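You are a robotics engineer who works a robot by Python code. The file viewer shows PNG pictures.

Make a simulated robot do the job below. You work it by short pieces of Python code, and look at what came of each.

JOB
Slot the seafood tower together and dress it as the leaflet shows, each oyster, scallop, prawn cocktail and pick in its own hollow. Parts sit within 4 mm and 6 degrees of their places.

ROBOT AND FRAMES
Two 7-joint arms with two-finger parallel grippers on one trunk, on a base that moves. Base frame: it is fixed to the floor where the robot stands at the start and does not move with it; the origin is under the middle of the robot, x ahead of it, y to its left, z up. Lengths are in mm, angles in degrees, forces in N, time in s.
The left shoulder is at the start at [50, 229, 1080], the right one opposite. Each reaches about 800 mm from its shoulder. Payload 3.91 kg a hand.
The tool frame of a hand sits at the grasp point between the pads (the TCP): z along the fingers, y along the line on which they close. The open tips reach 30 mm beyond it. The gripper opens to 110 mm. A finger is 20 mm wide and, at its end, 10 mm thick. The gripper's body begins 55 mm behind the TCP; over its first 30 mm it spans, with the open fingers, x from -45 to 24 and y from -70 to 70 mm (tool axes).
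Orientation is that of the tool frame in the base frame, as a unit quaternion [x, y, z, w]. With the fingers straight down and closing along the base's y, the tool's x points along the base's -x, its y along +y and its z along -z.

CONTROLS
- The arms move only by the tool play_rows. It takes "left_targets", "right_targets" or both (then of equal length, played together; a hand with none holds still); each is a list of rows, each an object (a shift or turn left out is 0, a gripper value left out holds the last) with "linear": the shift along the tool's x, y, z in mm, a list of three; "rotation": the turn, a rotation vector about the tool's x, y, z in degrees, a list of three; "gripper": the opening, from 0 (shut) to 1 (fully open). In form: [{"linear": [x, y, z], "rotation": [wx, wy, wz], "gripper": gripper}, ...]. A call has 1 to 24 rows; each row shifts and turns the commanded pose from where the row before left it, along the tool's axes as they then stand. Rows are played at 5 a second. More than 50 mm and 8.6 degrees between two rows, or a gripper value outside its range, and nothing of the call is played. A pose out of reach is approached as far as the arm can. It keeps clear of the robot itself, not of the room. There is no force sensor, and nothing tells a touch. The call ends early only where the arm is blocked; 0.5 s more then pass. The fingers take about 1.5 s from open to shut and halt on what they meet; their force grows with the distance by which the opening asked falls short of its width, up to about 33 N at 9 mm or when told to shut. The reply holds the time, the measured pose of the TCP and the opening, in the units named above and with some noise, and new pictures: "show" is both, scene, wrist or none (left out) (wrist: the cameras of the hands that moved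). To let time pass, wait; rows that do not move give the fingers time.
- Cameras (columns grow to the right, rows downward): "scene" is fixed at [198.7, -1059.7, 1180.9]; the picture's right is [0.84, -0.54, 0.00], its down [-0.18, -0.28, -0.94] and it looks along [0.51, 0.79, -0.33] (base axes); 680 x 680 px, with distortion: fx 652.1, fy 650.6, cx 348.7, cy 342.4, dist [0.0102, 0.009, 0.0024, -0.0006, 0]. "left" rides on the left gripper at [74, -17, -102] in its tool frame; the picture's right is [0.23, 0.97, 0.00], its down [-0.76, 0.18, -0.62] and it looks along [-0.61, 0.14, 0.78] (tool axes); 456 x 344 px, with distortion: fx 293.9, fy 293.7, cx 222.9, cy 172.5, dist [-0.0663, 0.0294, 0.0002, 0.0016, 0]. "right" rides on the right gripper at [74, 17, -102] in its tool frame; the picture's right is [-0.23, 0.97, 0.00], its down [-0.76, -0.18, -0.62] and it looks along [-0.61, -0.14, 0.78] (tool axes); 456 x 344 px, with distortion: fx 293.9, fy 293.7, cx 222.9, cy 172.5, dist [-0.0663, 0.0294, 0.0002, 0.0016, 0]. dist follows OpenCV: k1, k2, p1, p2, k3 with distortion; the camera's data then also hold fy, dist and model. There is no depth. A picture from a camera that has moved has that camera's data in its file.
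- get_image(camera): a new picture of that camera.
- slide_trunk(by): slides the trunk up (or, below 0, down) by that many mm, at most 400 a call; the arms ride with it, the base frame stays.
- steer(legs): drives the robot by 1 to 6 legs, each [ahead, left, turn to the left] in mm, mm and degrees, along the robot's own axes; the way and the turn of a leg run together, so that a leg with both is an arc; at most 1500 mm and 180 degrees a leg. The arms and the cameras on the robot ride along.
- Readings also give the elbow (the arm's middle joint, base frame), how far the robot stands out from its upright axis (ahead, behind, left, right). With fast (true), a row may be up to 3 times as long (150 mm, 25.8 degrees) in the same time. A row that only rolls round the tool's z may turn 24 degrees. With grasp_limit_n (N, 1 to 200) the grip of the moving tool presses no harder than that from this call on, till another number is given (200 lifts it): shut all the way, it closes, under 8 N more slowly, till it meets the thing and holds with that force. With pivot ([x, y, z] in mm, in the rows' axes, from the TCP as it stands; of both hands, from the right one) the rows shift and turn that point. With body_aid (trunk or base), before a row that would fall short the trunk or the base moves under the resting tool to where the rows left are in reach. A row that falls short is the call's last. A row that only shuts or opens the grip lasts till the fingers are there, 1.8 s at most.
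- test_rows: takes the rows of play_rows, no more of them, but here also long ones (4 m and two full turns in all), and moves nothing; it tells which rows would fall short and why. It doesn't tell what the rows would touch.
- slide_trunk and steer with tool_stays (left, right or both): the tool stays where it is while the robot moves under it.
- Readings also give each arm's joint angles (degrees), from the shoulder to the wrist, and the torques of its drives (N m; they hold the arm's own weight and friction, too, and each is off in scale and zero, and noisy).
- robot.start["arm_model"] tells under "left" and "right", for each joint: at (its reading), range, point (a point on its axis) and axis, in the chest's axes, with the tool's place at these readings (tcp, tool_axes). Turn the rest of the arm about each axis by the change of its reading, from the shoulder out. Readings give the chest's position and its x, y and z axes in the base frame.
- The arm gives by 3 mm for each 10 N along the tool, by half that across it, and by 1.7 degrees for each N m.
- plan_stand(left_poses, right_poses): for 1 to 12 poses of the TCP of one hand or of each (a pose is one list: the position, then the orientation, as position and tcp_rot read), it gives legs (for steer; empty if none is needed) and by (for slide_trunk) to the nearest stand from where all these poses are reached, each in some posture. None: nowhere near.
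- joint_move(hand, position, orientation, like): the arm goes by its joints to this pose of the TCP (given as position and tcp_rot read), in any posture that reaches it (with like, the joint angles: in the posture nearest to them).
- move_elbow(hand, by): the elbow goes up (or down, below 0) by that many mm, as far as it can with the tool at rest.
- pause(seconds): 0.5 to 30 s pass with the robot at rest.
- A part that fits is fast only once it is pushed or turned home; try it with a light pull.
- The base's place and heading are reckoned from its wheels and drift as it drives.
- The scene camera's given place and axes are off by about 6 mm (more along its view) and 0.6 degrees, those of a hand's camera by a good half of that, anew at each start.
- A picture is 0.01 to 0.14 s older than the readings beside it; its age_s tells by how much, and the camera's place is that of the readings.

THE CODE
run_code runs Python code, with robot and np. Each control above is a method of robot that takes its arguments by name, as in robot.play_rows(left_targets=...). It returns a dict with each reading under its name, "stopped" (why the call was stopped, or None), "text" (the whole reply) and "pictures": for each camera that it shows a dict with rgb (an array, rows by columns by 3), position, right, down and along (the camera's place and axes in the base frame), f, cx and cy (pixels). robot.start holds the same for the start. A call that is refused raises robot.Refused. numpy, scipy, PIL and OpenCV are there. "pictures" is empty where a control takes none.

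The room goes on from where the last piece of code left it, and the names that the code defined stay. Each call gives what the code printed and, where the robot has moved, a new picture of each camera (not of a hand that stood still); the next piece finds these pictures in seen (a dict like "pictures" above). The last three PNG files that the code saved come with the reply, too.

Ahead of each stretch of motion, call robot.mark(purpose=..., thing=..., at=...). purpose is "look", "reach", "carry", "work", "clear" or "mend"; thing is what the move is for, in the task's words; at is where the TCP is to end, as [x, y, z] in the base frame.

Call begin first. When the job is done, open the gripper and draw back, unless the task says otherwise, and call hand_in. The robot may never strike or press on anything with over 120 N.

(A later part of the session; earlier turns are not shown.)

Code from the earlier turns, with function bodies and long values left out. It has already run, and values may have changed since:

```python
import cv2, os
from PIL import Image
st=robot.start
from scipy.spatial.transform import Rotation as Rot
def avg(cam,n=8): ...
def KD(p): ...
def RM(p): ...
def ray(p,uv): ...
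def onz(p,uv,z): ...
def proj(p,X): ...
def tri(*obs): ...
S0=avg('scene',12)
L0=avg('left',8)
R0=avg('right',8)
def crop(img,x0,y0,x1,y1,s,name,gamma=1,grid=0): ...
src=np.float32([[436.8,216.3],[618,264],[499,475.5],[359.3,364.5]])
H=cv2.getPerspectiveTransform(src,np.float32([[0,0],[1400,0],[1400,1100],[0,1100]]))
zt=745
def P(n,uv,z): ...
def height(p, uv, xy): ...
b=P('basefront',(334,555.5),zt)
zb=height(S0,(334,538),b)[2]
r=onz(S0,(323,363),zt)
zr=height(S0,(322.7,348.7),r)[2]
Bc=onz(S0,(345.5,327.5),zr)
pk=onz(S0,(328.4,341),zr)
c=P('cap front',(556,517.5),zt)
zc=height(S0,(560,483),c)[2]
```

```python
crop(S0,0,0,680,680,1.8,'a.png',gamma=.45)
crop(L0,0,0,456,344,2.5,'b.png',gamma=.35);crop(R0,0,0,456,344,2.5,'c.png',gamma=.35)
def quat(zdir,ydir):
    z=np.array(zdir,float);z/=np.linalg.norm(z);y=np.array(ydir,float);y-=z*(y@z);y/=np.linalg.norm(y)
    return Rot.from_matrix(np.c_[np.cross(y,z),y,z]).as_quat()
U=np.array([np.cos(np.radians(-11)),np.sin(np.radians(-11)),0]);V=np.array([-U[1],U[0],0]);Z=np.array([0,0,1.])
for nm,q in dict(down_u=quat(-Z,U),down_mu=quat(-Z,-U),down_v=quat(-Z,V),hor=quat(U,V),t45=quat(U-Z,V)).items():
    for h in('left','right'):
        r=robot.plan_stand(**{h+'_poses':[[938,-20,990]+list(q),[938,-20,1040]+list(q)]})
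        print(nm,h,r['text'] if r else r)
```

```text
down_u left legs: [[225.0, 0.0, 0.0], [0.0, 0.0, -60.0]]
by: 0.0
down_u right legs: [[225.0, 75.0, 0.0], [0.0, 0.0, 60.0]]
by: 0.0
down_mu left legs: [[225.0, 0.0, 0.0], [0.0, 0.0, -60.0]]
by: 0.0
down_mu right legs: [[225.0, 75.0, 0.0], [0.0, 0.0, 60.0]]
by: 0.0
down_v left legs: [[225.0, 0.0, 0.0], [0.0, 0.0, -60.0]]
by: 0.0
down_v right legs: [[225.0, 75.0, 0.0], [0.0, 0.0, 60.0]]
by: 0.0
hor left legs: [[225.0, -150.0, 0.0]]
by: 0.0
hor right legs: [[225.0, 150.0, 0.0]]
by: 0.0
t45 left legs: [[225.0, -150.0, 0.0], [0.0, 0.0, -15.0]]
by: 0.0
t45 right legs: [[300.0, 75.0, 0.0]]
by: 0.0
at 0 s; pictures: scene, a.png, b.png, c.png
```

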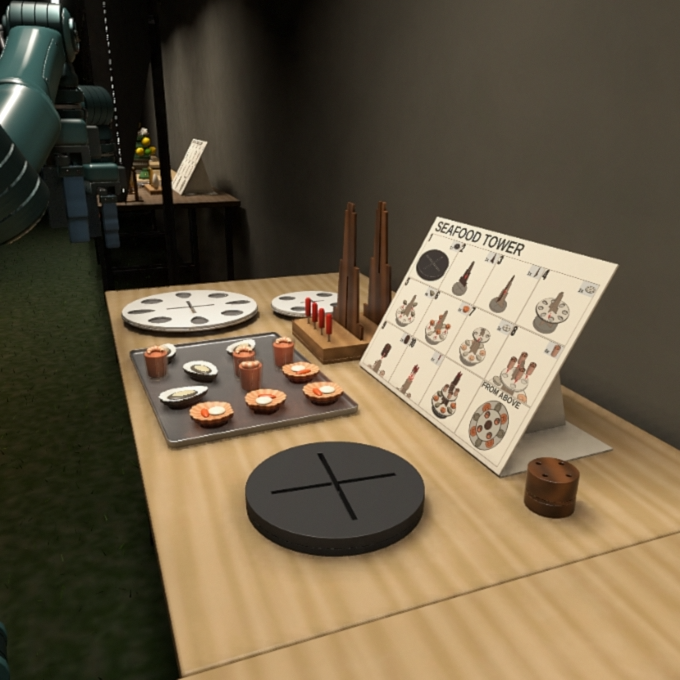

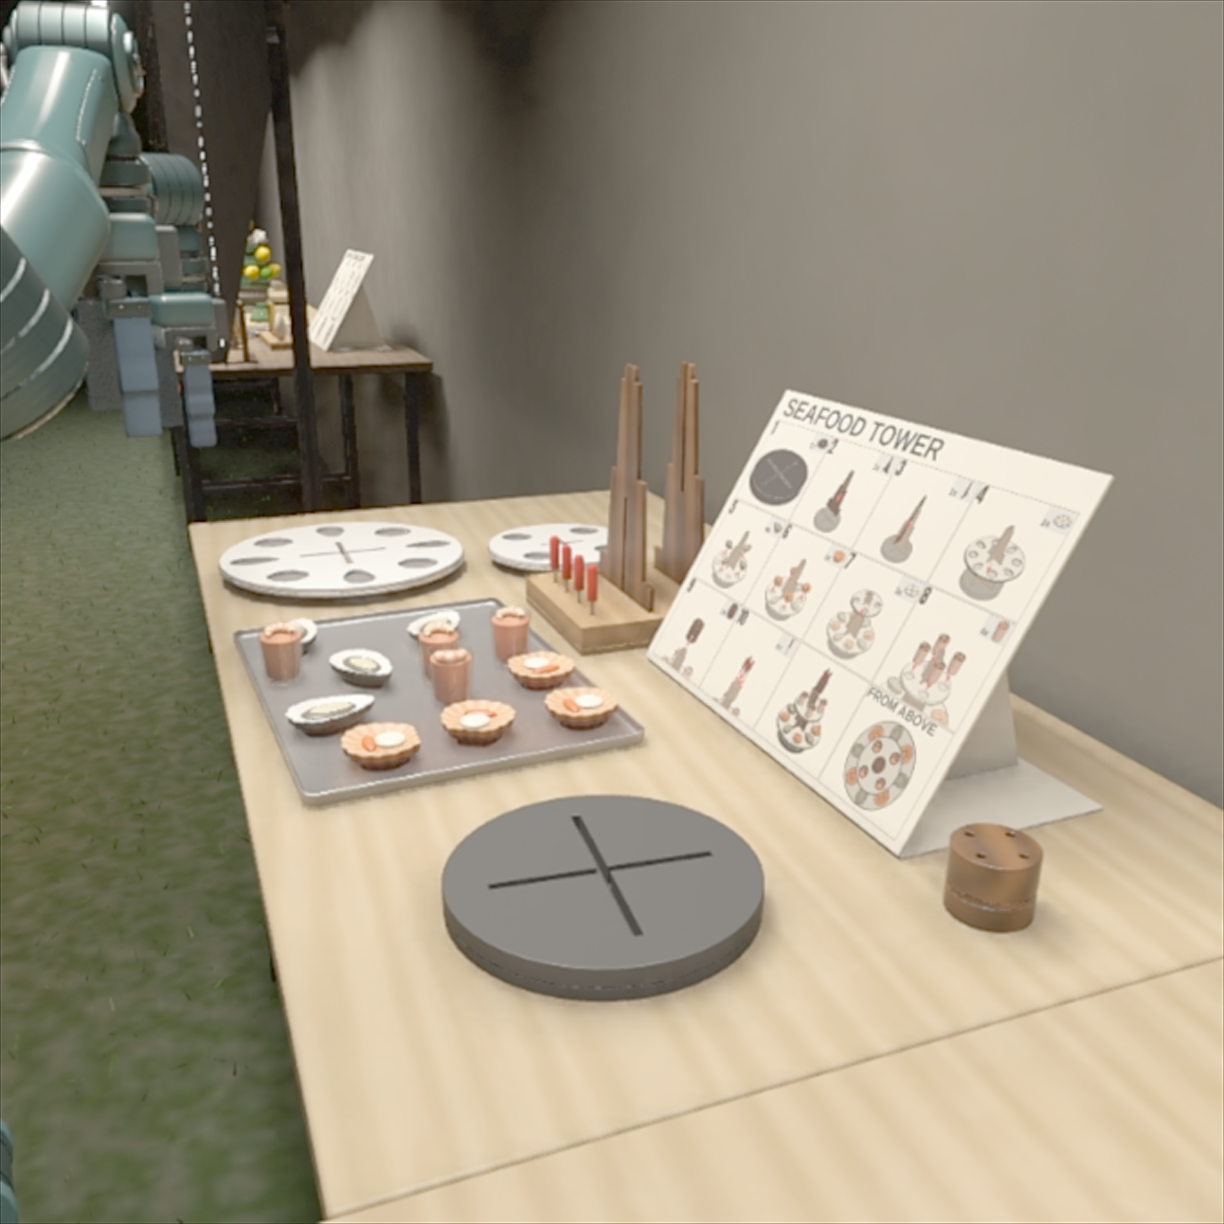

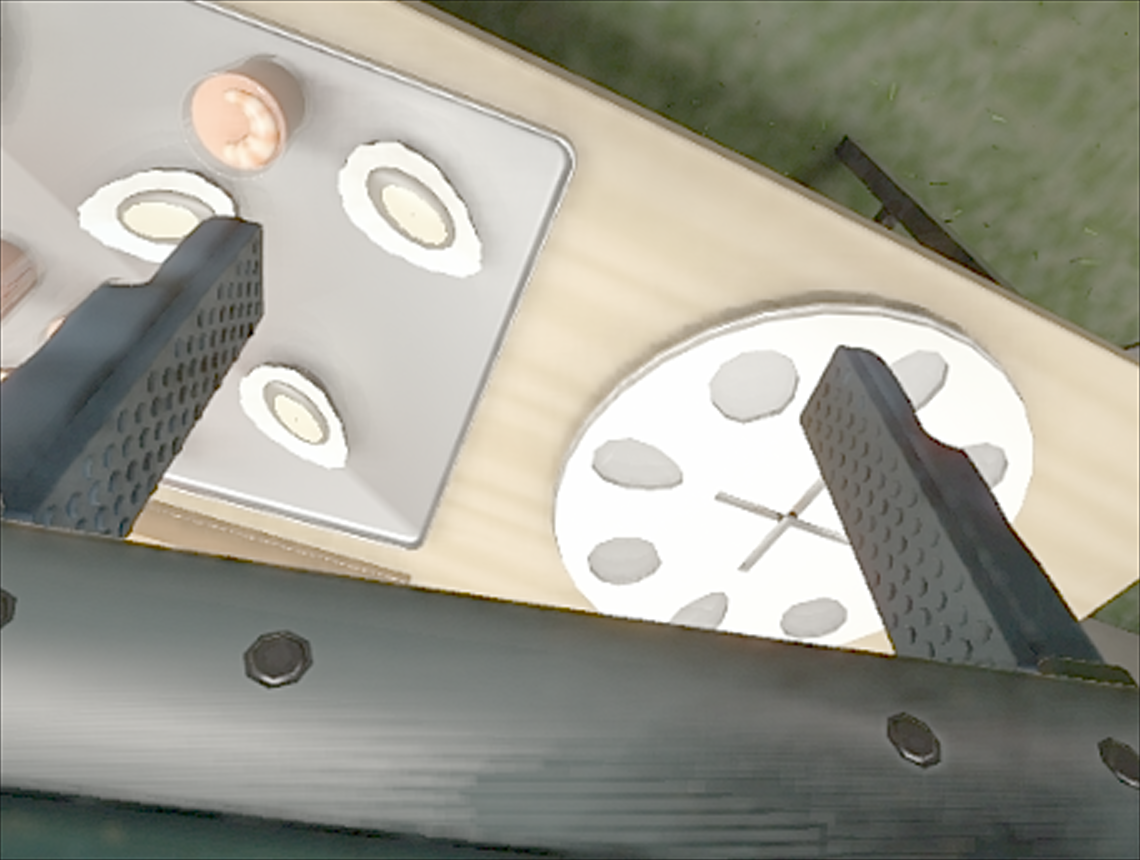

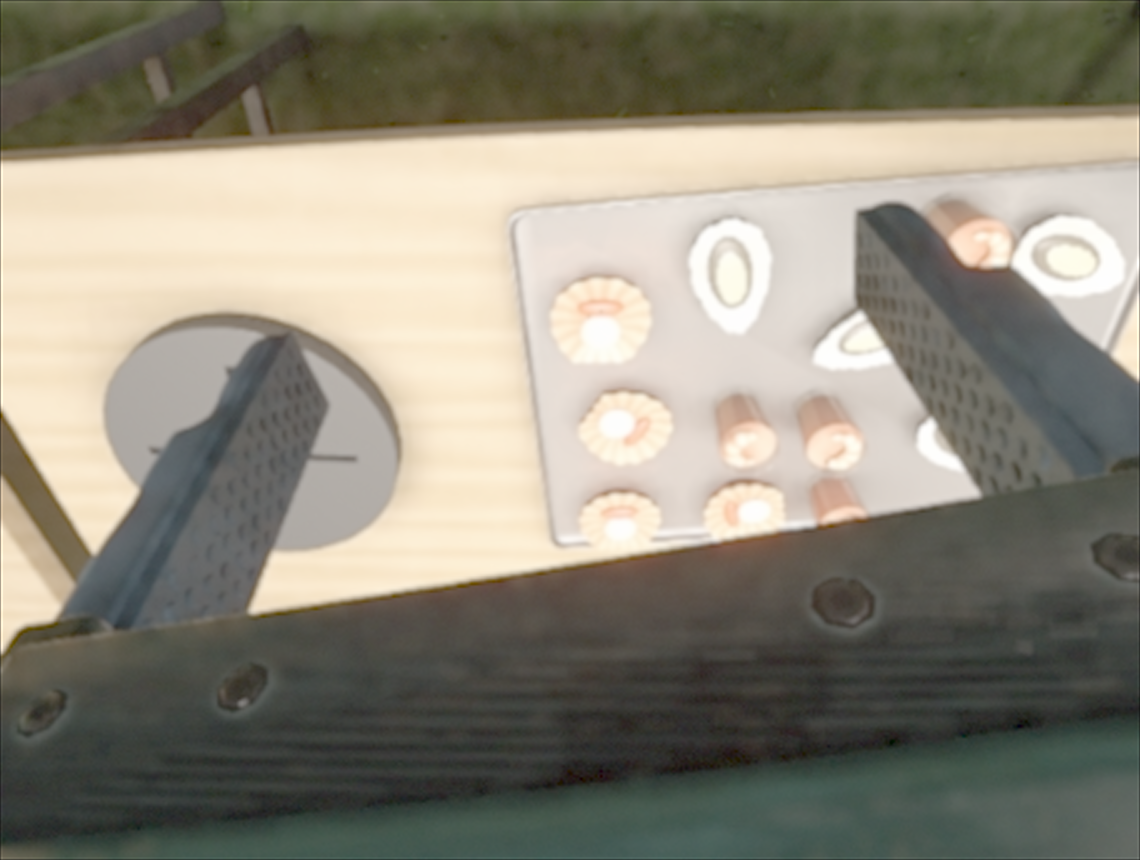

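```python
AM=robot.start['arm_model']
def fk(h,q,full=False):
    m=AM[h];R=np.eye(3);t=np.zeros(3);pts=[];axs=[]
    for i in range(7):
        p=np.array(m['point'][i]);a=np.array(m['axis'][i]);a=a/np.linalg.norm(a)
        pts.append(R@p+t);axs.append(R@a)
        Ri=Rot.from_rotvec(a*np.radians(q[i]-m['at'][i])).as_matrix()
        t=t+R@(p-Ri@p);R=R@Ri
    P_=R@np.array(m['tcp'])+t;RR=R@np.array(m['tool_axes']).T
    return (P_,RR,np.array(pts),np.array(axs)) if full else (P_,RR)
for h in AM:
    p=np.array(AM[h]['point']);print(h,np.linalg.norm(p[3]-p[1]),np.linalg.norm(p[5]-p[3]),np.linalg.norm(p[5]-np.array(AM[h]['tcp'])))
    print([ (e,round(np.linalg.norm(np.subtract(*fk(h,np.r_[AM[h]['at'][:3],e,AM[h]['at'][4:]],1)[2][[5,1]])))) for e in (2,10,20,30,45,60,90,144)])
for nm,p,h in(('L',L0,'left'),('R',R0,'right')):
    print(p['position'],st['pictures'][h]['position'])
    T=np.array(st[h+'_position']);R=Rot.from_quat(st[h+'_tcp_rot']).as_matrix()
    print('cam in tool',R.T@(p['position']-T)); print(np.round(R.T@RM(p),4).T.tolist())
    print(proj(p,[T+R@np.array([x,y,30]) for y in(-55,55) for x in(-10,10)]))
g=robot.get_image(camera='left');print(g.keys())
crop(L0,20,70,140,230,6,'a.png',gamma=.5,grid=10);crop(L0,300,120,440,280,6,'b.png',gamma=.5,grid=10)
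crop(S0,40,80,140,260,6,'c.png',gamma=.5,grid=10)
```

```text
left 310.62441951656024 300.7259383558392 190.0
[(2, 611), (10, 611), (20, 608), (30, 600), (45, 579), (60, 548), (90, 460), (144, 227)]
right 310.61870516760575 300.6447405161115 190.0
[(2, 611), (10, 611), (20, 608), (30, 600), (45, 579), (60, 548), (90, 460), (144, 227)]
[ 395.7   92.2 1105.2] [ 395.7   92.2 1105.2]
cam in tool [  72.2   -15.69 -103.63]
[[0.2264, 0.974, -0.0002], [-0.7627, 0.1772, -0.622], [-0.6058, 0.141, 0.783]]
[[112.01 119.15]
 [112.21  82.39]
 [312.27 158.47]
 [327.76 128.23]]
[ 281.5 -200.4 1174.8] [ 281.5 -200.4 1174.8]
cam in tool [  74.33   14.75 -100.23]
[[-0.225, 0.9743, -0.0022], [-0.7621, -0.1774, -0.6227], [-0.6071, -0.1384, 0.7825]]
[[134.57 164.54]
 [119.1  134.51]
 [337.21 125.27]
 [337.43  88.57]]
dict_keys(['stopped', 'text', 'taken', 'pictures'])
at 0 s; pictures: a.png, b.png, c.png
```

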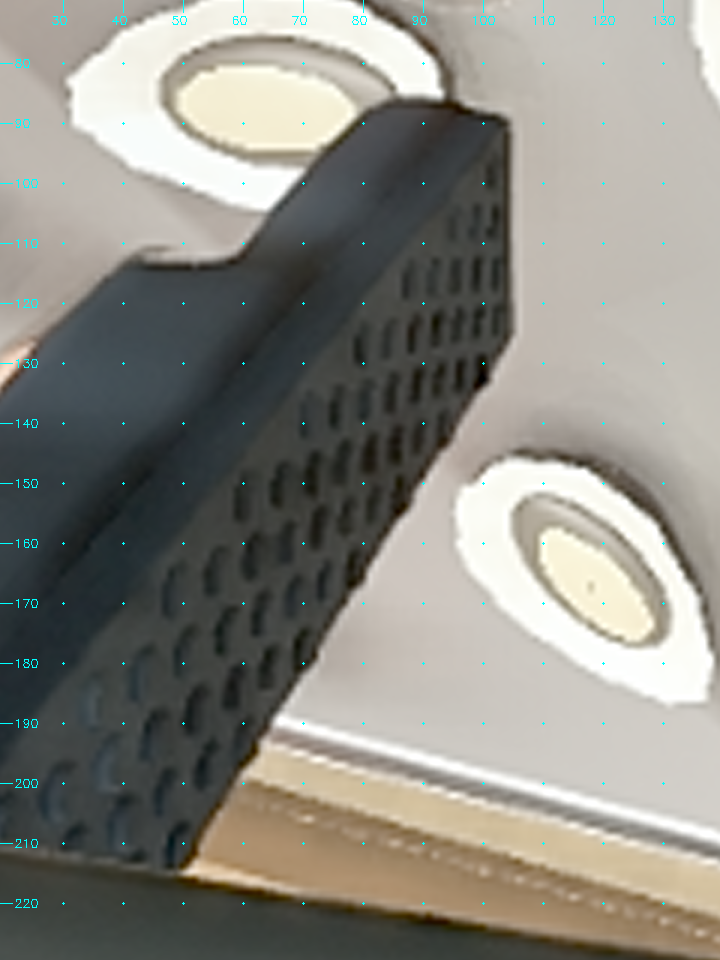

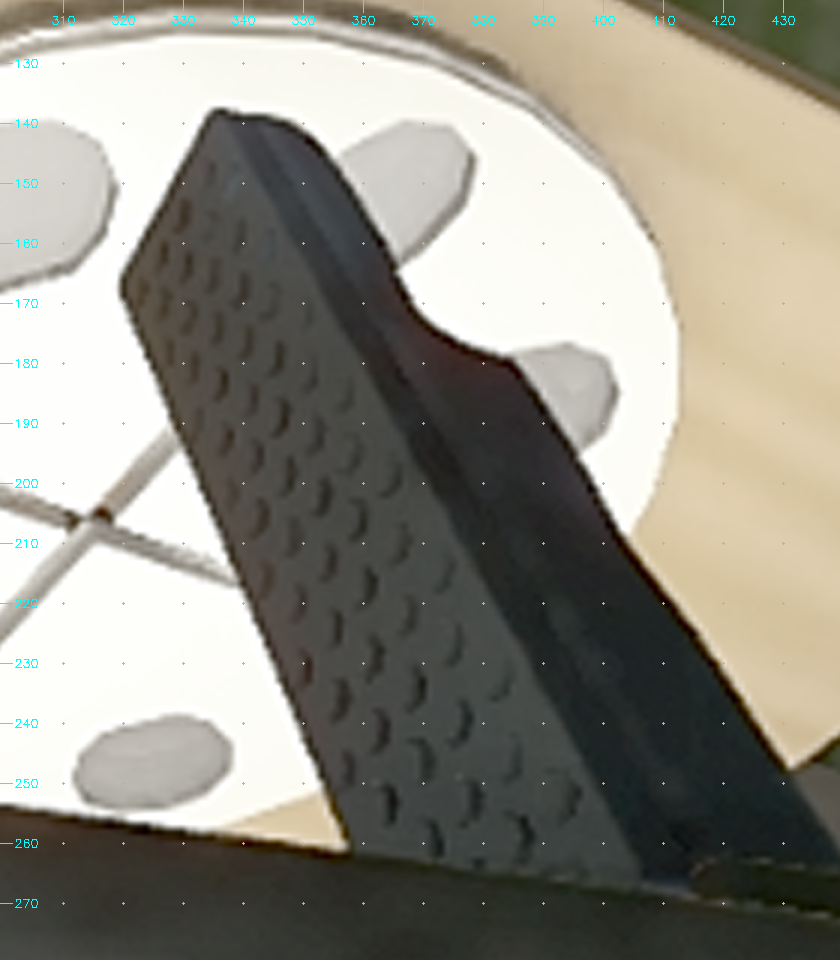

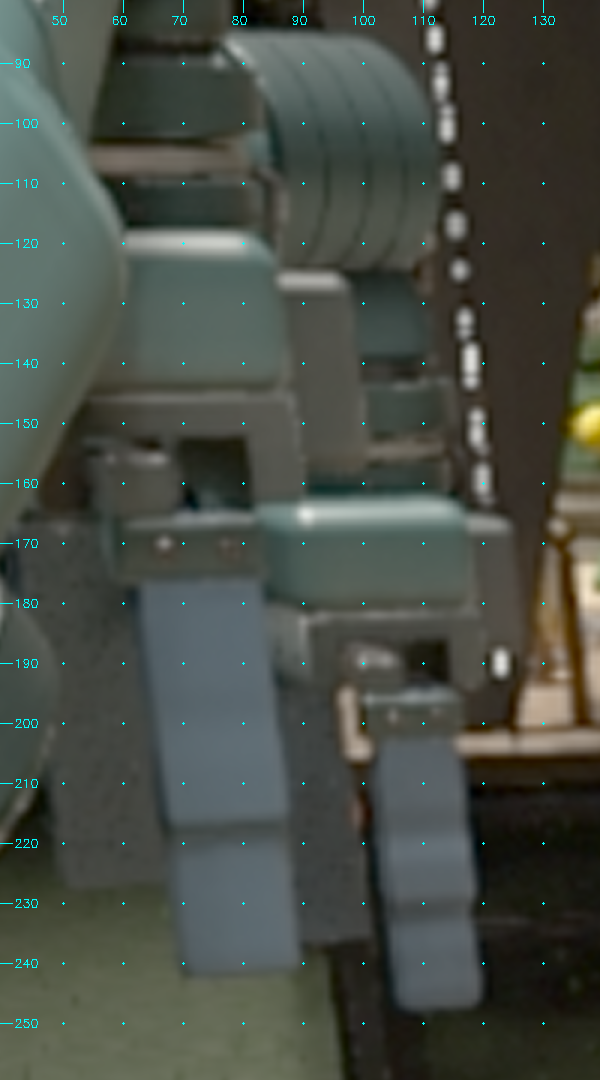

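```python
print('legs',onz(R0,(122,14),0),onz(R0,(88,4),0),onz(L0,(336,56),0))
def W(u,v,z=0): return U*u+V*v+Z*z
def Rz(a): return Rot.from_euler('z',a,degrees=True).as_matrix()
def leg_to(cur,tgt):
    d=Rz(-cur[2])[:2,:2]@(np.array(tgt[:2])-np.array(cur[:2]));th=np.radians(tgt[2]-cur[2])
    if abs(th)<1e-6: return [float(d[0]),float(d[1]),0.]
    Vm=np.array([[np.sin(th),-(1-np.cos(th))],[1-np.cos(th),np.sin(th)]])/th
    v=np.linalg.solve(Vm,d);return [float(v[0]),float(v[1]),float(np.degrees(th))]
LAST=robot.start
def show(r):
    global LAST;LAST=r
    for k in r:
        if k not in('text','pictures','chest axes','arm_model'): print(k,r[k])
t=W(110,-190);leg=leg_to([0,0,0],[t[0],t[1],-41]);print(t,leg)
robot.mark(purpose='reach',thing='first upright',at=[938,-20,1010])
r=robot.steer(legs=[leg]);show(r)
S1=avg('scene',6);L1=avg('left',6);R1=avg('right',6);r1=r
crop(S1,0,0,680,680,1.6,'a.png',gamma=.5)
```

```text
legs [ 391.29 -603.07    0.  ] [ 330.97 -708.6     0.  ] [619.82 576.08   0.  ]
[  71.73 -207.5     0.  ] [142.87947193245378, -172.90456305149655, -41.0]
stopped None
time 2.6
left_position [489.1, -443.7, 1002.8]
left_tcp_rot [0.361, 0.933, 0.0, -0.001]
left_gripper_width 109.9
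left_joint angles [88.6, 26.9, -67.4, 92.8, 89.8, -112.0, 65.5]
left_joint torques [13.98, 0.55, 5.3, -0.6, 0.15, 0.34, -0.16]
left_elbow [554.4, -172.1, 1079.5]
right_position [188.8, -607.4, 1074.0]
right_tcp_rot [0.36, 0.933, 0.0, 0.0]
right_gripper_width 109.9
right_joint angles [101.9, 52.2, -66.8, 115.9, -67.4, 115.2, -109.6]
right_joint torques [12.2, -3.22, 5.96, -0.66, 0.0, 0.01, -0.07]
right_elbow [-54.5, -718.2, 1130.1]
trunk travel left (down, up) [-300.0, 203.0]
robot x, y, heading [71.8, -207.4, -42.2]
stands out [513.0, 295.0, 422.0, 531.0]
chest position [70.1, -206.9, 1080.0]
at 3 s; pictures: scene, right, left, a.png
```

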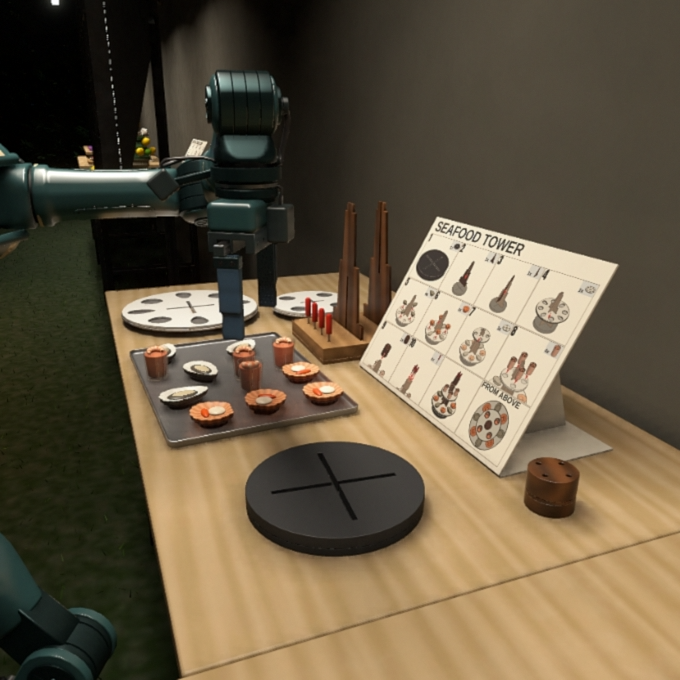

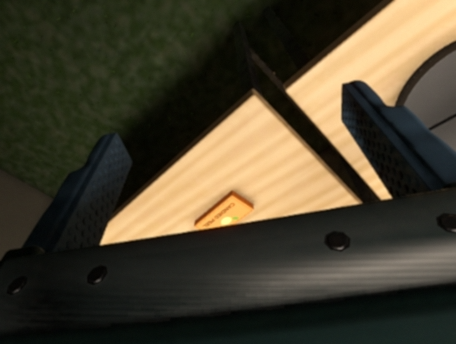

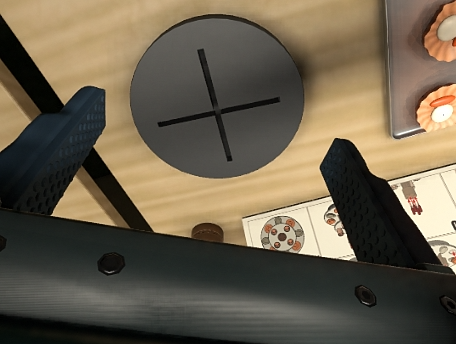

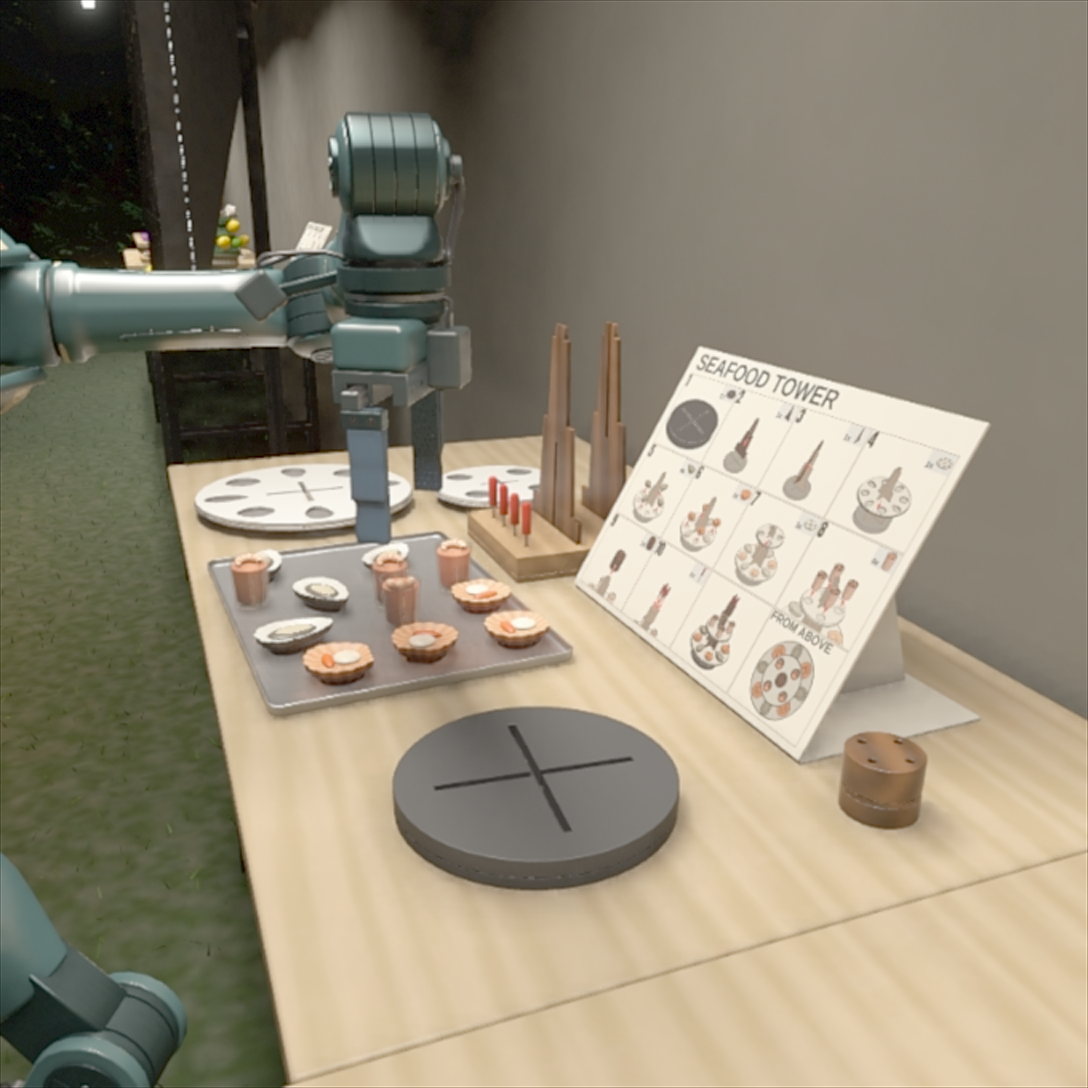

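```python
for a,b in((L0,L1),(R0,R1)):
    print(a['position'],b['position'],Rot.from_matrix(RM(b)@RM(a).T).as_rotvec(degrees=True))
for h,p in(('left',L1),('right',R1)):
    T=np.array(r1[h+'_position']);R=Rot.from_quat(r1[h+'_tcp_rot']).as_matrix()
    print('cam in tool',R.T@(p['position']-T)); print(np.round(R.T@RM(p),4).T.tolist())
print(r1['chest axes'])
crop(L1,120,5,320,185,6,'a.png',gamma=.7,grid=10)
crop(L1,180,150,456,280,5,'b.png',gamma=1,grid=10)
crop(R1,180,0,456,240,4,'c.png',gamma=.7,grid=10)
```

```text
[ 395.7   92.2 1105.2] [ 424.6 -406.1 1105.5] [ -0.18  -0.1  -42.2 ]
[ 281.5 -200.4 1174.8] [ 145.3 -545.7 1175.3] [ -0.02   0.   -42.37]
cam in tool [  73.2   -15.68 -102.55]
[[0.2282, 0.9736, 0.0004], [-0.7596, 0.1783, -0.6255], [-0.6091, 0.1424, 0.7802]]
cam in tool [  73.67   16.49 -101.3 ]
[[-0.23, 0.9732, 0.0], [-0.7612, -0.1799, -0.6231], [-0.6064, -0.1433, 0.7821]]
[[0.7396, -0.673, -0.0001], [0.673, 0.7396, 0.0002], [-0.0001, -0.0002, 1.0]]
at 3 s; pictures: a.png, b.png, c.png
```

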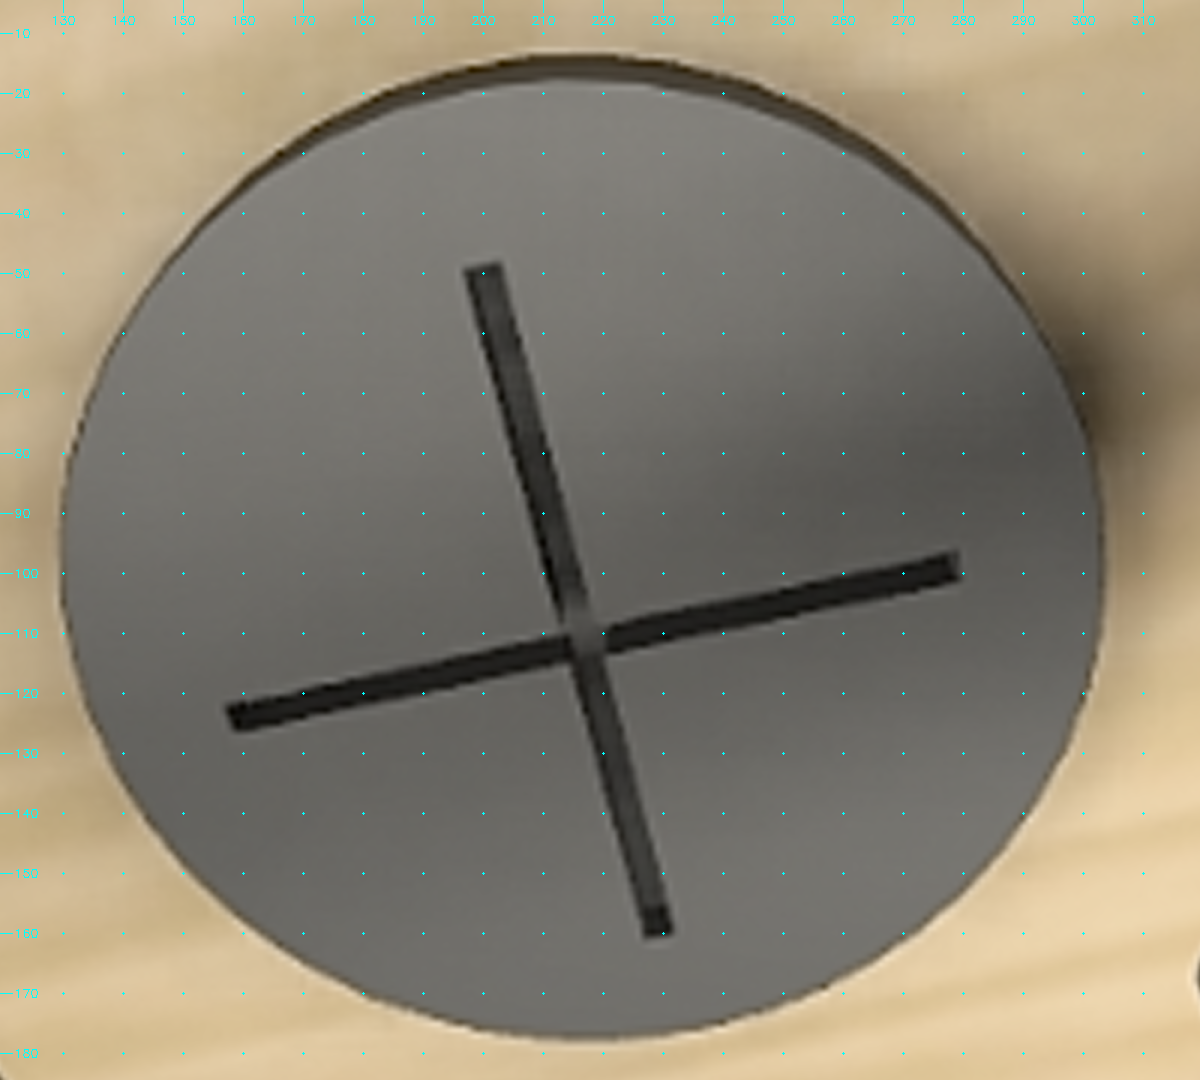

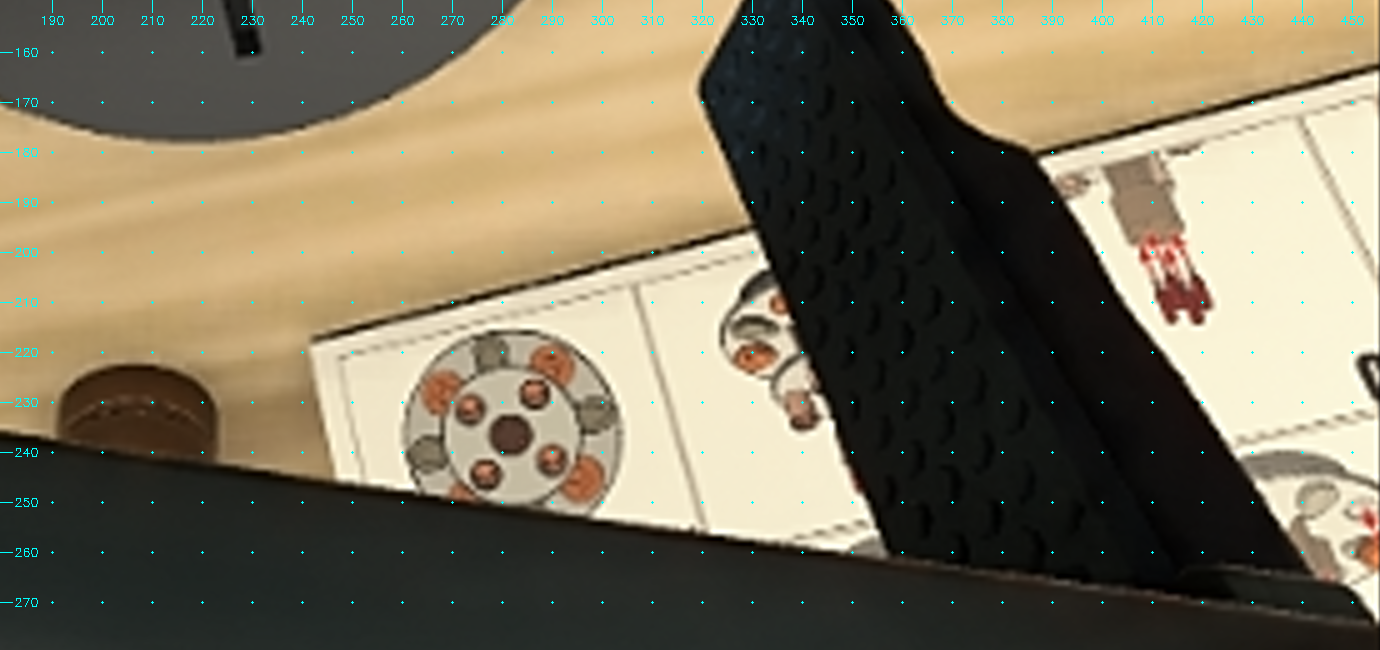

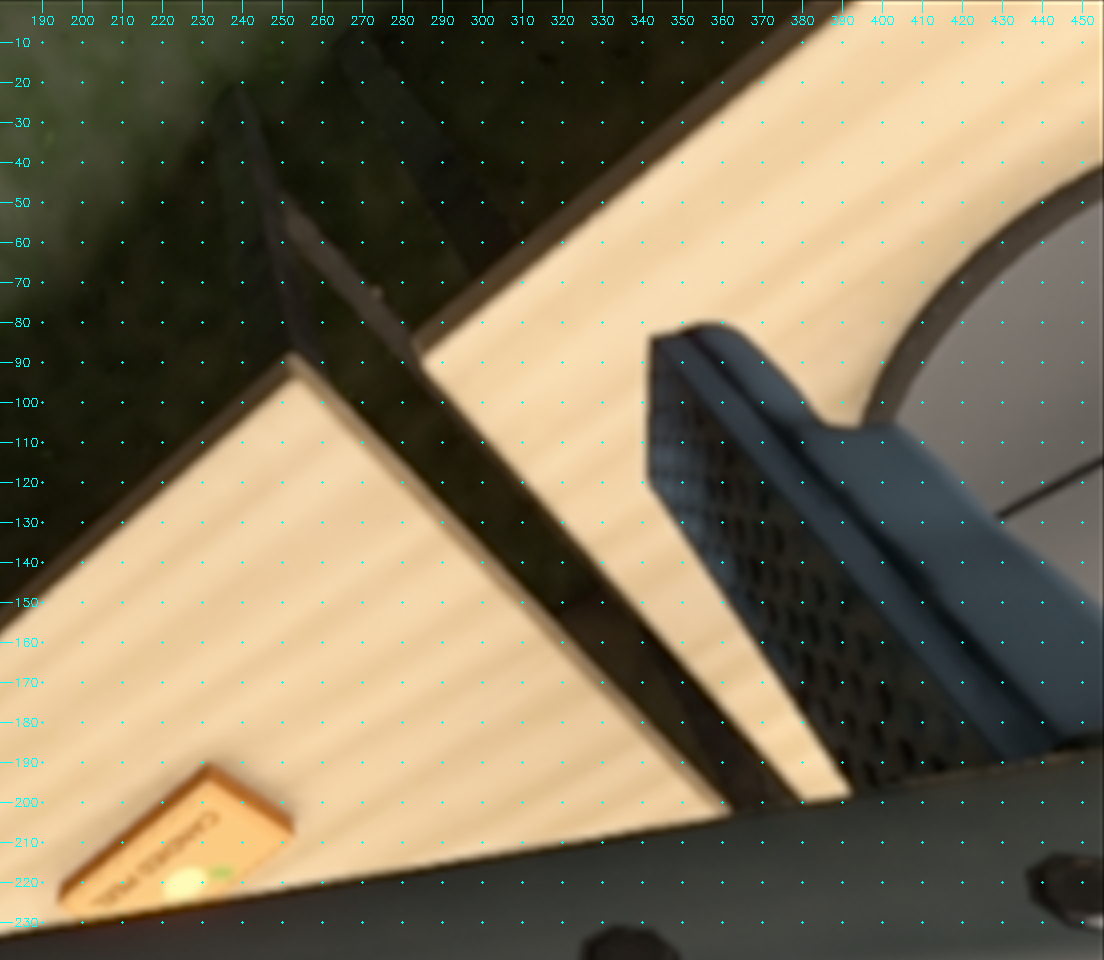

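```python
NOM={}
for h,s in(('left',1),('right',-1)):
    M=np.array([[.228*s,.9737,0],[-.761,.178*s,-.6235],[-.607,.142*s,.782]]).T
    u_,_,vt=np.linalg.svd(M);NOM[h]=(np.array([74,-17*s,-102.]),u_@vt)
PAR={};PRI={};PICS={};OBS=[];FIX=set()
def par(n,v,sig=None):
    PAR[n]=np.array(v,float).ravel()
    if sig is not None: PRI[n]=(PAR[n].copy(),np.ones(len(PAR[n]))*np.array(sig,float))
    elif n in PRI: del PRI[n]
def rv(v): return cv2.Rodrigues(np.radians(np.array(v,float)))[0]
par('scene',np.zeros(6),[6,6,6,.5,.5,.5]);par('he_left',np.zeros(6),[3,3,3,.35,.35,.35]);par('he_right',np.zeros(6),[3,3,3,.35,.35,.35])
STANDS={}
def new_stand(k,r,prev=None,sig=(8,8,.7)):
    c=np.array(r['chest position'][:2]+[0.]);STANDS[k]=c
    v=np.zeros(3)
    if prev is not None:
        R,t=standT(prev);v=np.r_[(R@c+t-c)[:2],PAR['st%d'%prev][2]]
    par('st%d'%k,v,sig)
def standT(k,P=None):
    P=P or PAR;v=P['st%d'%k];R=rv([0,0,v[2]]);c=STANDS[k];return R,c+np.r_[v[:2],0]-R@c
new_stand(0,robot.start,sig=(1e-3,1e-3,1e-4));new_stand(1,r1,0)
def tcp_of(r,h): return np.array(r[h+'_position'],float),Rot.from_quat(r[h+'_tcp_rot']).as_matrix()
def addpic(name,cam,p,r=None,stand=None):
    d=dict(p);d['cam']=cam;d['stand']=stand;d['r']=r
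    if cam!='scene':
        T,R=tcp_of(r,cam);Rc=RM(p)@NOM[cam][1].T;Tc=p['position']-R@NOM[cam][0]
        d['T']=(T+Tc)/2;d['R']=Rot.from_matrix([R,Rc]).mean().as_matrix();d['dT']=R.T@(Tc-T);d['dR']=Rot.from_matrix(R.T@Rc).as_rotvec(degrees=True)
        par('p_'+name,np.zeros(6),[.6,.6,.6,.1,.1,.1])
    PICS[name]=d
def toolpose(name,P=None):
    P=P or PAR;d=PICS[name];Rs,ts=standT(d['stand'],P);e=P['p_'+name]
    return Rs@(d['T']+e[:3])+ts,Rs@rv(e[3:])@d['R']
def campose(name,P=None):
    P=P or PAR;d=PICS[name]
    if d['cam']=='scene':
        e=P['scene'];return S0['position']+e[:3],RS0@rv(e[3:])
    T,R=toolpose(name,P);e=P['he_'+d['cam']];n=NOM[d['cam']]
    return T+R@(n[0]+e[:3]),R@n[1]@rv(e[3:])
RS0=RM(S0)
def C(name):
    d=dict(PICS[name]);t,R=campose(name);d['position']=t;d['right'],d['down'],d['along']=R.T;return d
def pj(name,X,P=None,pose=None):
    d=PICS[name];t,R=pose or campose(name,P);Y=(np.reshape(X,(-1,3))-t)@R
    x=Y[:,0]/Y[:,2];y=Y[:,1]/Y[:,2];k1,k2,p1,p2,_=d['dist'];r2=x*x+y*y;f=1+k1*r2+k2*r2*r2
    return np.c_[d['f']*(x*f+2*p1*x*y+p2*(r2+2*x*x))+d['cx'],d['fy']*(y*f+p1*(r2+2*y*y)+2*p2*x*y)+d['cy']]
OBS={}
def obs(key,pic,fn,uv,sig=.5,n=None): OBS[key]=dict(pic=pic,fn=fn,uv=np.array(uv,float).reshape(-1,2),sig=sig,n=n)
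def point(name,sig=.6,**kw):
    if name not in PAR: par(name,tri(*[(C(k),v) for k,v in kw.items()])[0])
    for k,v in kw.items(): obs(name+'@'+k,k,lambda P,name=name:P[name],v,sig)
class Track(dict):
    def __getitem__(s,k): s.used.add(k);return dict.__getitem__(s,k)
def ores(o,P):
    e=pj(o['pic'],o['fn'](P),P)-o['uv']
    return (e.ravel() if o['n'] is None else (e*o['n']).sum(1))/o['sig']
EXTRA={}
def solve(free=None,keys=None,it=8,verbose=True):
    global COV
    fs={}
    for k in (keys or list(OBS)+list(EXTRA)):
        fs[k]=(lambda P,o=OBS[k]:ores(o,P)) if k in OBS else EXTRA[k]
    dep={}
    for k,f in fs.items():
        T=Track(PAR);T.used=set();f(T);dep[k]=T.used
    names=[n for n in PAR if any(n in d for d in dep.values()) and n not in FIX and (free is None or n in free)]
    off={};N=0
    for n in names: off[n]=N;N+=len(PAR[n])
    for _ in range(it):
        A=np.eye(N)*1e-8;b=np.zeros(N)
        for n in names:
            if n in PRI:
                s=slice(off[n],off[n]+len(PAR[n]));w=1/PRI[n][1]**2;A[s,s]+=np.diag(w);b[s]-=w*(PAR[n]-PRI[n][0])
        for k,f in fs.items():
            ds=[n for n in dep[k] if n in off]
            if not ds: continue
            r0=np.atleast_1d(f(PAR));idx=[];J=[]
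            for n in ds:
                for i in range(len(PAR[n])):
                    PAR[n][i]+=1e-3;J.append((f(PAR)-r0)/1e-3);PAR[n][i]-=1e-3;idx.append(off[n]+i)
            J=np.array(J).reshape(len(idx),-1).T;w=1/np.sqrt(1+(r0/1.5)**2) if k in OBS else np.ones(len(r0))
            A[np.ix_(idx,idx)]+=J.T@(J*w[:,None]);b[idx]-=J.T@(w*r0)
        dx=np.linalg.solve(A,b)
        for n in names: PAR[n]+=dx[off[n]:off[n]+len(PAR[n])]
        if np.abs(dx).max()<2e-3: break
    sd=np.sqrt(np.diag(np.linalg.inv(A)));COV={n:sd[off[n]:off[n]+len(PAR[n])] for n in names}
    if verbose:
        print('rms px:',{k:round(float(np.sqrt(np.mean(fs[k](PAR)**2))*OBS[k]['sig']),2) for k in fs if k in OBS and (verbose is True or np.sqrt(np.mean(fs[k](PAR)**2))>verbose)})
def pp(*ns):
    for n in ns: print(n,PAR[n],'+-',COV.get(n))
from scipy.ndimage import map_coordinates,gaussian_filter1d
def edges(key,pic,fn,tang,rng=2.,sig=.5,sign=0,thr=4,ch=None,mask=None):
    # fn(P)->Nx3 points, tang(P)->Nx3 nearby points along curve
    img=PICS[pic]['rgb'];g=img.mean(2) if ch is None else img@np.array(ch,float)
    a=pj(pic,fn(PAR));t=pj(pic,tang(PAR))-a;t/=np.linalg.norm(t,axis=1,keepdims=True);n=np.c_[-t[:,1],t[:,0]]
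    s=np.arange(-rng-1,rng+1.01,.1);keep=[];uv=[]
    for i in range(len(a)):
        if not(3<a[i,0]<g.shape[1]-4 and 3<a[i,1]<g.shape[0]-4): continue
        if mask is not None and not mask(*a[i]): continue
        pr=np.mean([map_coordinates(g,[a[i,1]+s*n[i,1]+k*t[i,1],a[i,0]+s*n[i,0]+k*t[i,0]],order=1) for k in(-1,-.5,0,.5,1)],0)
        d=gaussian_filter1d(pr,5,order=1,mode='nearest')*10;d=np.abs(d) if sign==0 else d*sign
        j=10+np.argmax(d[10:-10])
        if d[j]>thr and 10<j<len(d)-11: keep.append(i);uv.append(a[i]+n[i]*s[j])
    if len(keep)==0: OBS.pop(key,None);print('no edges',key);return
    keep=np.array(keep);obs(key,pic,lambda P:fn(P)[keep],uv,sig,n[keep])
def segs(key,pic,fn,N=8,m=.08,**kw):
    # fn(P)-> (2,3) segment
    s=np.linspace(m,1-m,N)[:,None]
    def f(P,e=0): a,b=fn(P);return a+(b-a)*(s+e)
    edges(key,pic,f,lambda P:f(P,.01),**kw)
def circ(key,pic,fn,a0=0,a1=360,N=36,**kw):
    # fn(P)->(centre,R,radius)
    an=np.radians(np.linspace(a0,a1,N,endpoint=False))
    def f(P,e=0): c,R,r=fn(P);return c+(np.c_[np.cos(an+e),np.sin(an+e),0*an]*r)@R.T
    edges(key,pic,f,lambda P:f(P,.01),**kw)
def overlay(pic,lines,box,s,name,gamma=.7,grid=0,pts=None,col=(0,255,0)):
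    o=crop(PICS[pic]['rgb'],*box,s,None,gamma,grid)
    f=lambda uv:np.round(((uv-np.array(box[:2])+.5)*s-.5)*16).astype(np.int32)
    for L in lines:
        L=np.array(L,float);L=np.vstack([np.linspace(L[i],L[i+1],6) for i in range(len(L)-1)])
        cv2.polylines(o,[f(pj(pic,L))],False,col,1,cv2.LINE_AA,4)
    if pts is not None:
        for q in f(pj(pic,pts)): cv2.circle(o,tuple(int(x) for x in q),40,(255,0,255),1,cv2.LINE_AA,4)
    if name: Image.fromarray(o).save(name)
    return o
addpic('S0','scene',S0);addpic('S1','scene',S1)
addpic('L0','left',L0,robot.start,0);addpic('R0','right',R0,robot.start,0);addpic('L1','left',L1,r1,1);addpic('R1','right',R1,r1,1)
par('base',[548,-483,775,-17]);par('basedim',[102,75,3.3]) # radius, slot half length, half width
def bpt(P,pts): b=P['base'];return np.array(pts,float)@rv([0,0,b[3]]).T+b[:3]
def bend(P): l=P['basedim'][1];return bpt(P,[[-l,0,0],[l,0,0],[0,l,0],[0,-l,0]])
obs('bS','S0',bend,[(271,492.2),(394.5,473.6),(319.2,453),(354.2,519.3)],1)
obs('bL1','L1',bend,[(199.7,48.6),(229.2,160.8),(279.1,98.6),(157.6,124.4)],1)
obs('bR0','R0',lambda P:bend(P)[2:],[(142.5,183.2),(60,179.7)],1)
point('bigx',S0=(190.8,306.3),L0=(315.5,205.7))
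point('leafc',S0=(499,475.5),L1=(241.5,218),sig=1)
point('oy1',L0=(164.5,85.3),R0=(428,103.5))
point('oy2',L0=(63.5,88),S0=(201,368.2),sig=1)
point('oy3',R0=(292.5,111),S0=(182,393.3),sig=1)
point('sc1',R0=(240,132.5),S0=(216,409.7),sig=.8)
point('sc2',R0=(246.5,169.3),S0=(263,399.6),sig=.8)
point('sc3',R0=(247.7,210.7),S0=(326.5,388.7),sig=.8)
point('sc4',R0=(301.5,204),S0=(297.5,367.6),sig=.8)
point('tc1',S0=(169.5,442.5),R0=(205.5,85),sig=2);point('tc2',S0=(131,352),L0=(228,59),sig=2);point('tc3',S0=(276,332.5),L0=(166,218),sig=2)
par('tip',[30,55,10],[5,.3,.5])
def tips(P,pic,w=None,sel=slice(None)):
    T,R=toolpose(pic,P);z,y,x=P['tip'];y=y if w is None else w/2
    return (np.array([[-x,-y,z],[x,-y,z],[-x,y,z],[x,y,z]])@R.T+T)[sel]
obs('tipL','L0',lambda P:tips(P,'L0'),[(104.8,125.5),(104.3,89),(319.3,166.7),(335,137.5)],1)
obs('tipR','R0',lambda P:tips(P,'R0'),[(131,162),(117,132),(341,120.5),(342,83.7)],1)
solve();pp('scene','he_left','he_right','st1','base','tip','bigx','leafc','oy1','oy2','sc1','sc2','sc3','tc1')
```

```text
rms px: {'bS': 0.38, 'bL1': 0.25, 'bR0': 0.16, 'bigx@S0': 0.3, 'bigx@L0': 0.21, 'leafc@S0': 0.05, 'leafc@L1': 0.07, 'oy1@L0': 0.12, 'oy1@R0': 0.15, 'oy2@L0': 0.27, 'oy2@S0': 0.39, 'oy3@R0': 0.54, 'oy3@S0': 0.52, 'sc1@R0': 0.06, 'sc1@S0': 0.05, 'sc2@R0': 0.11, 'sc2@S0': 0.1, 'sc3@R0': 0.19, 'sc3@S0': 0.15, 'sc4@R0': 0.03, 'sc4@S0': 0.03, 'tc1@S0': 0.11, 'tc1@R0': 0.12, 'tc2@S0': 0.15, 'tc2@L0': 0.09, 'tc3@S0': 0.47, 'tc3@L0': 0.38, 'tipL': 0.33, 'tipR': 0.45}
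scene [10.63 -0.33  5.85  0.02  0.5  -0.48] +- [4.09 5.85 4.51 0.27 0.26 0.33]
he_left [-3.21  1.07  3.84 -0.01  0.03  0.17] +- [0.79 0.93 1.96 0.28 0.31 0.19]
he_right [-2.98 -2.23 -0.49 -0.12 -0.12  0.09] +- [0.76 0.89 1.97 0.24 0.3  0.17]
st1 [-1.86 -0.82  0.01] +- [3.09 4.42 0.45]
base [ 563.59 -494.32  778.4   -16.3 ] +- [3.01 3.09 4.14 0.45]
tip [24.75 55.19  9.54] +- [2.03 0.29 0.19]
bigx [683.16 308.75 776.06] +- [5.88 5.34 7.22]
leafc [ 765.14 -561.82  758.7 ] +- [5.06 3.96 4.73]
oy1 [542.3   57.35 769.63] +- [2.52 1.39 4.79]
oy2 [567.69 -57.94 775.56] +- [2.73 2.66 4.74]
sc1 [ 523.23 -231.41  777.41] +- [3.13 2.1  5.05]
sc2 [ 597.33 -234.86  777.4 ] +- [3.69 2.31 5.01]
sc3 [ 699.21 -251.27  777.76] +- [4.49 2.61 4.99]
tc1 [ 441.46 -265.79  762.51] +- [3.21 3.24 5.82]
at 3 s; pictures: none, as the robot has not moved
```

```python
par('zt',[756])
def base_edges(pic,mask=None,skip=()):
    def arm(k,s):
        def f(P):
            l,w=P['basedim'][1:];return bpt(P,np.array([[8,s*w,0],[l,s*w,0]])@rv([0,0,90*k]).T)
        return f
    for k in range(4):
        if k in skip: continue
        for s in(1,-1): segs('b%d%d'%(k,s)+pic,pic,arm(k,s),N=6,rng=1.5,sig=.5,thr=2,mask=mask)
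        segs('be%d'%k+pic,pic,lambda P,k=k:bpt(P,np.array([[P['basedim'][1],-1,0],[P['basedim'][1],1,0]])@rv([0,0,90*k]).T),N=2,rng=1.5,sig=.5,thr=2,mask=mask)
    circ('bc'+pic,pic,lambda P:(P['base'][:3],np.eye(3),P['basedim'][0]),N=48,rng=1.5,sig=.5,thr=2,mask=mask)
par('basedim',[100,74.5,3.3])
for it in range(2):
    base_edges('S0');base_edges('L1');solve(verbose=1.2)
for k in('bS','bL1'): OBS.pop(k)
circ('bbS0','S0',lambda P:(np.r_[P['base'][:2],P['zt']],np.eye(3),P['basedim'][0]),a0=180,a1=300,N=12,rng=2.5)
solve(verbose=1.2);pp('scene','base','basedim','zt')
def blines(P=PAR):
    r,l,w=P['basedim'];an=np.radians(np.arange(0,361,10))
    return [bpt(P,[[-l,-w,0],[l,-w,0],[l,w,0],[-l,w,0],[-l,-w,0]]),bpt(P,[[-w,-l,0],[w,-l,0],[w,l,0],[-w,l,0],[-w,-l,0]]),bpt(P,np.c_[r*np.cos(an),r*np.sin(an),0*an])]
overlay('S0',blines(),(230,430,440,570),6,'a.png',.6);overlay('L1',blines(),(120,5,320,185),6,'b.png')
c=C('S0');zt=PAR['zt'][0]
e1=onz(c,(105,291),zt);e2=onz(c,(179,678),zt);print(e1,e2,np.degrees(np.arctan2(*(e1-e2)[1::-1])))
r=onz(c,(323,363),zt);zr=height(c,(322.7,348.7),r)[2];print('rack',r,zr)
for n,uv in dict(p1=(308.2,323),p2=(314.5,328.3),p3=(321.2,334.3),p4=(328.4,341),B1=(359.6,339.6),B2=(333,318.5),Bc=(345.5,327.5),A2=(363,314.5),Ac=(377.5,324.5)).items(): print(n,onz(c,uv,zr))
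for nm,b0,tp in(('B',(345.5,327.5),(350,202.5)),('A',(377,324),(381,201.3))): print(nm,height(c,tp,onz(c,b0,zr)))
print('leaf',onz(c,(359.3,364.5),zt),onz(c,(499,475.5),zt),'small',onz(c,(312,301),776))
```

```text
rms px: {'be0S0': 0.62, 'be1S0': 0.77}
rms px: {}
rms px: {'be0L1': 0.61}
scene [ 9.95  0.08  5.05  0.1   0.49 -0.57] +- [3.65 5.8  2.86 0.13 0.19 0.12]
base [ 563.45 -493.98  778.99  -16.1 ] +- [2.64 2.72 3.43 0.23]
basedim [103.28  75.61   3.3 ] +- [0.85 0.64 0.08]
zt [755.32] +- [3.56]
[572.95 629.35 755.32] [ 322.21 -644.43  755.32] 78.86397496038471
rack [783.5  -98.69 755.32] 783.2906547233896
p1 [837.63  50.66 783.29]
p2 [830.96  13.6  783.29]
p3 [823.08 -25.79 783.29]
p4 [814.31 -67.05 783.29]
B1 [869.37 -90.63 783.29]
B2 [897.73  51.35 783.29]
Bc [886.94 -13.81 783.29]
A2 [968.3   43.32 783.29]
Ac [953.88 -30.53 783.29]
B [ 891.84  -17.02 1031.53]
A [ 955.9   -27.91 1031.36]
leaf [ 836.32 -139.66  755.32] [ 770.13 -556.28  755.32] small [941.2  214.68 776.  ]
at 3 s; pictures: a.png, b.png
```

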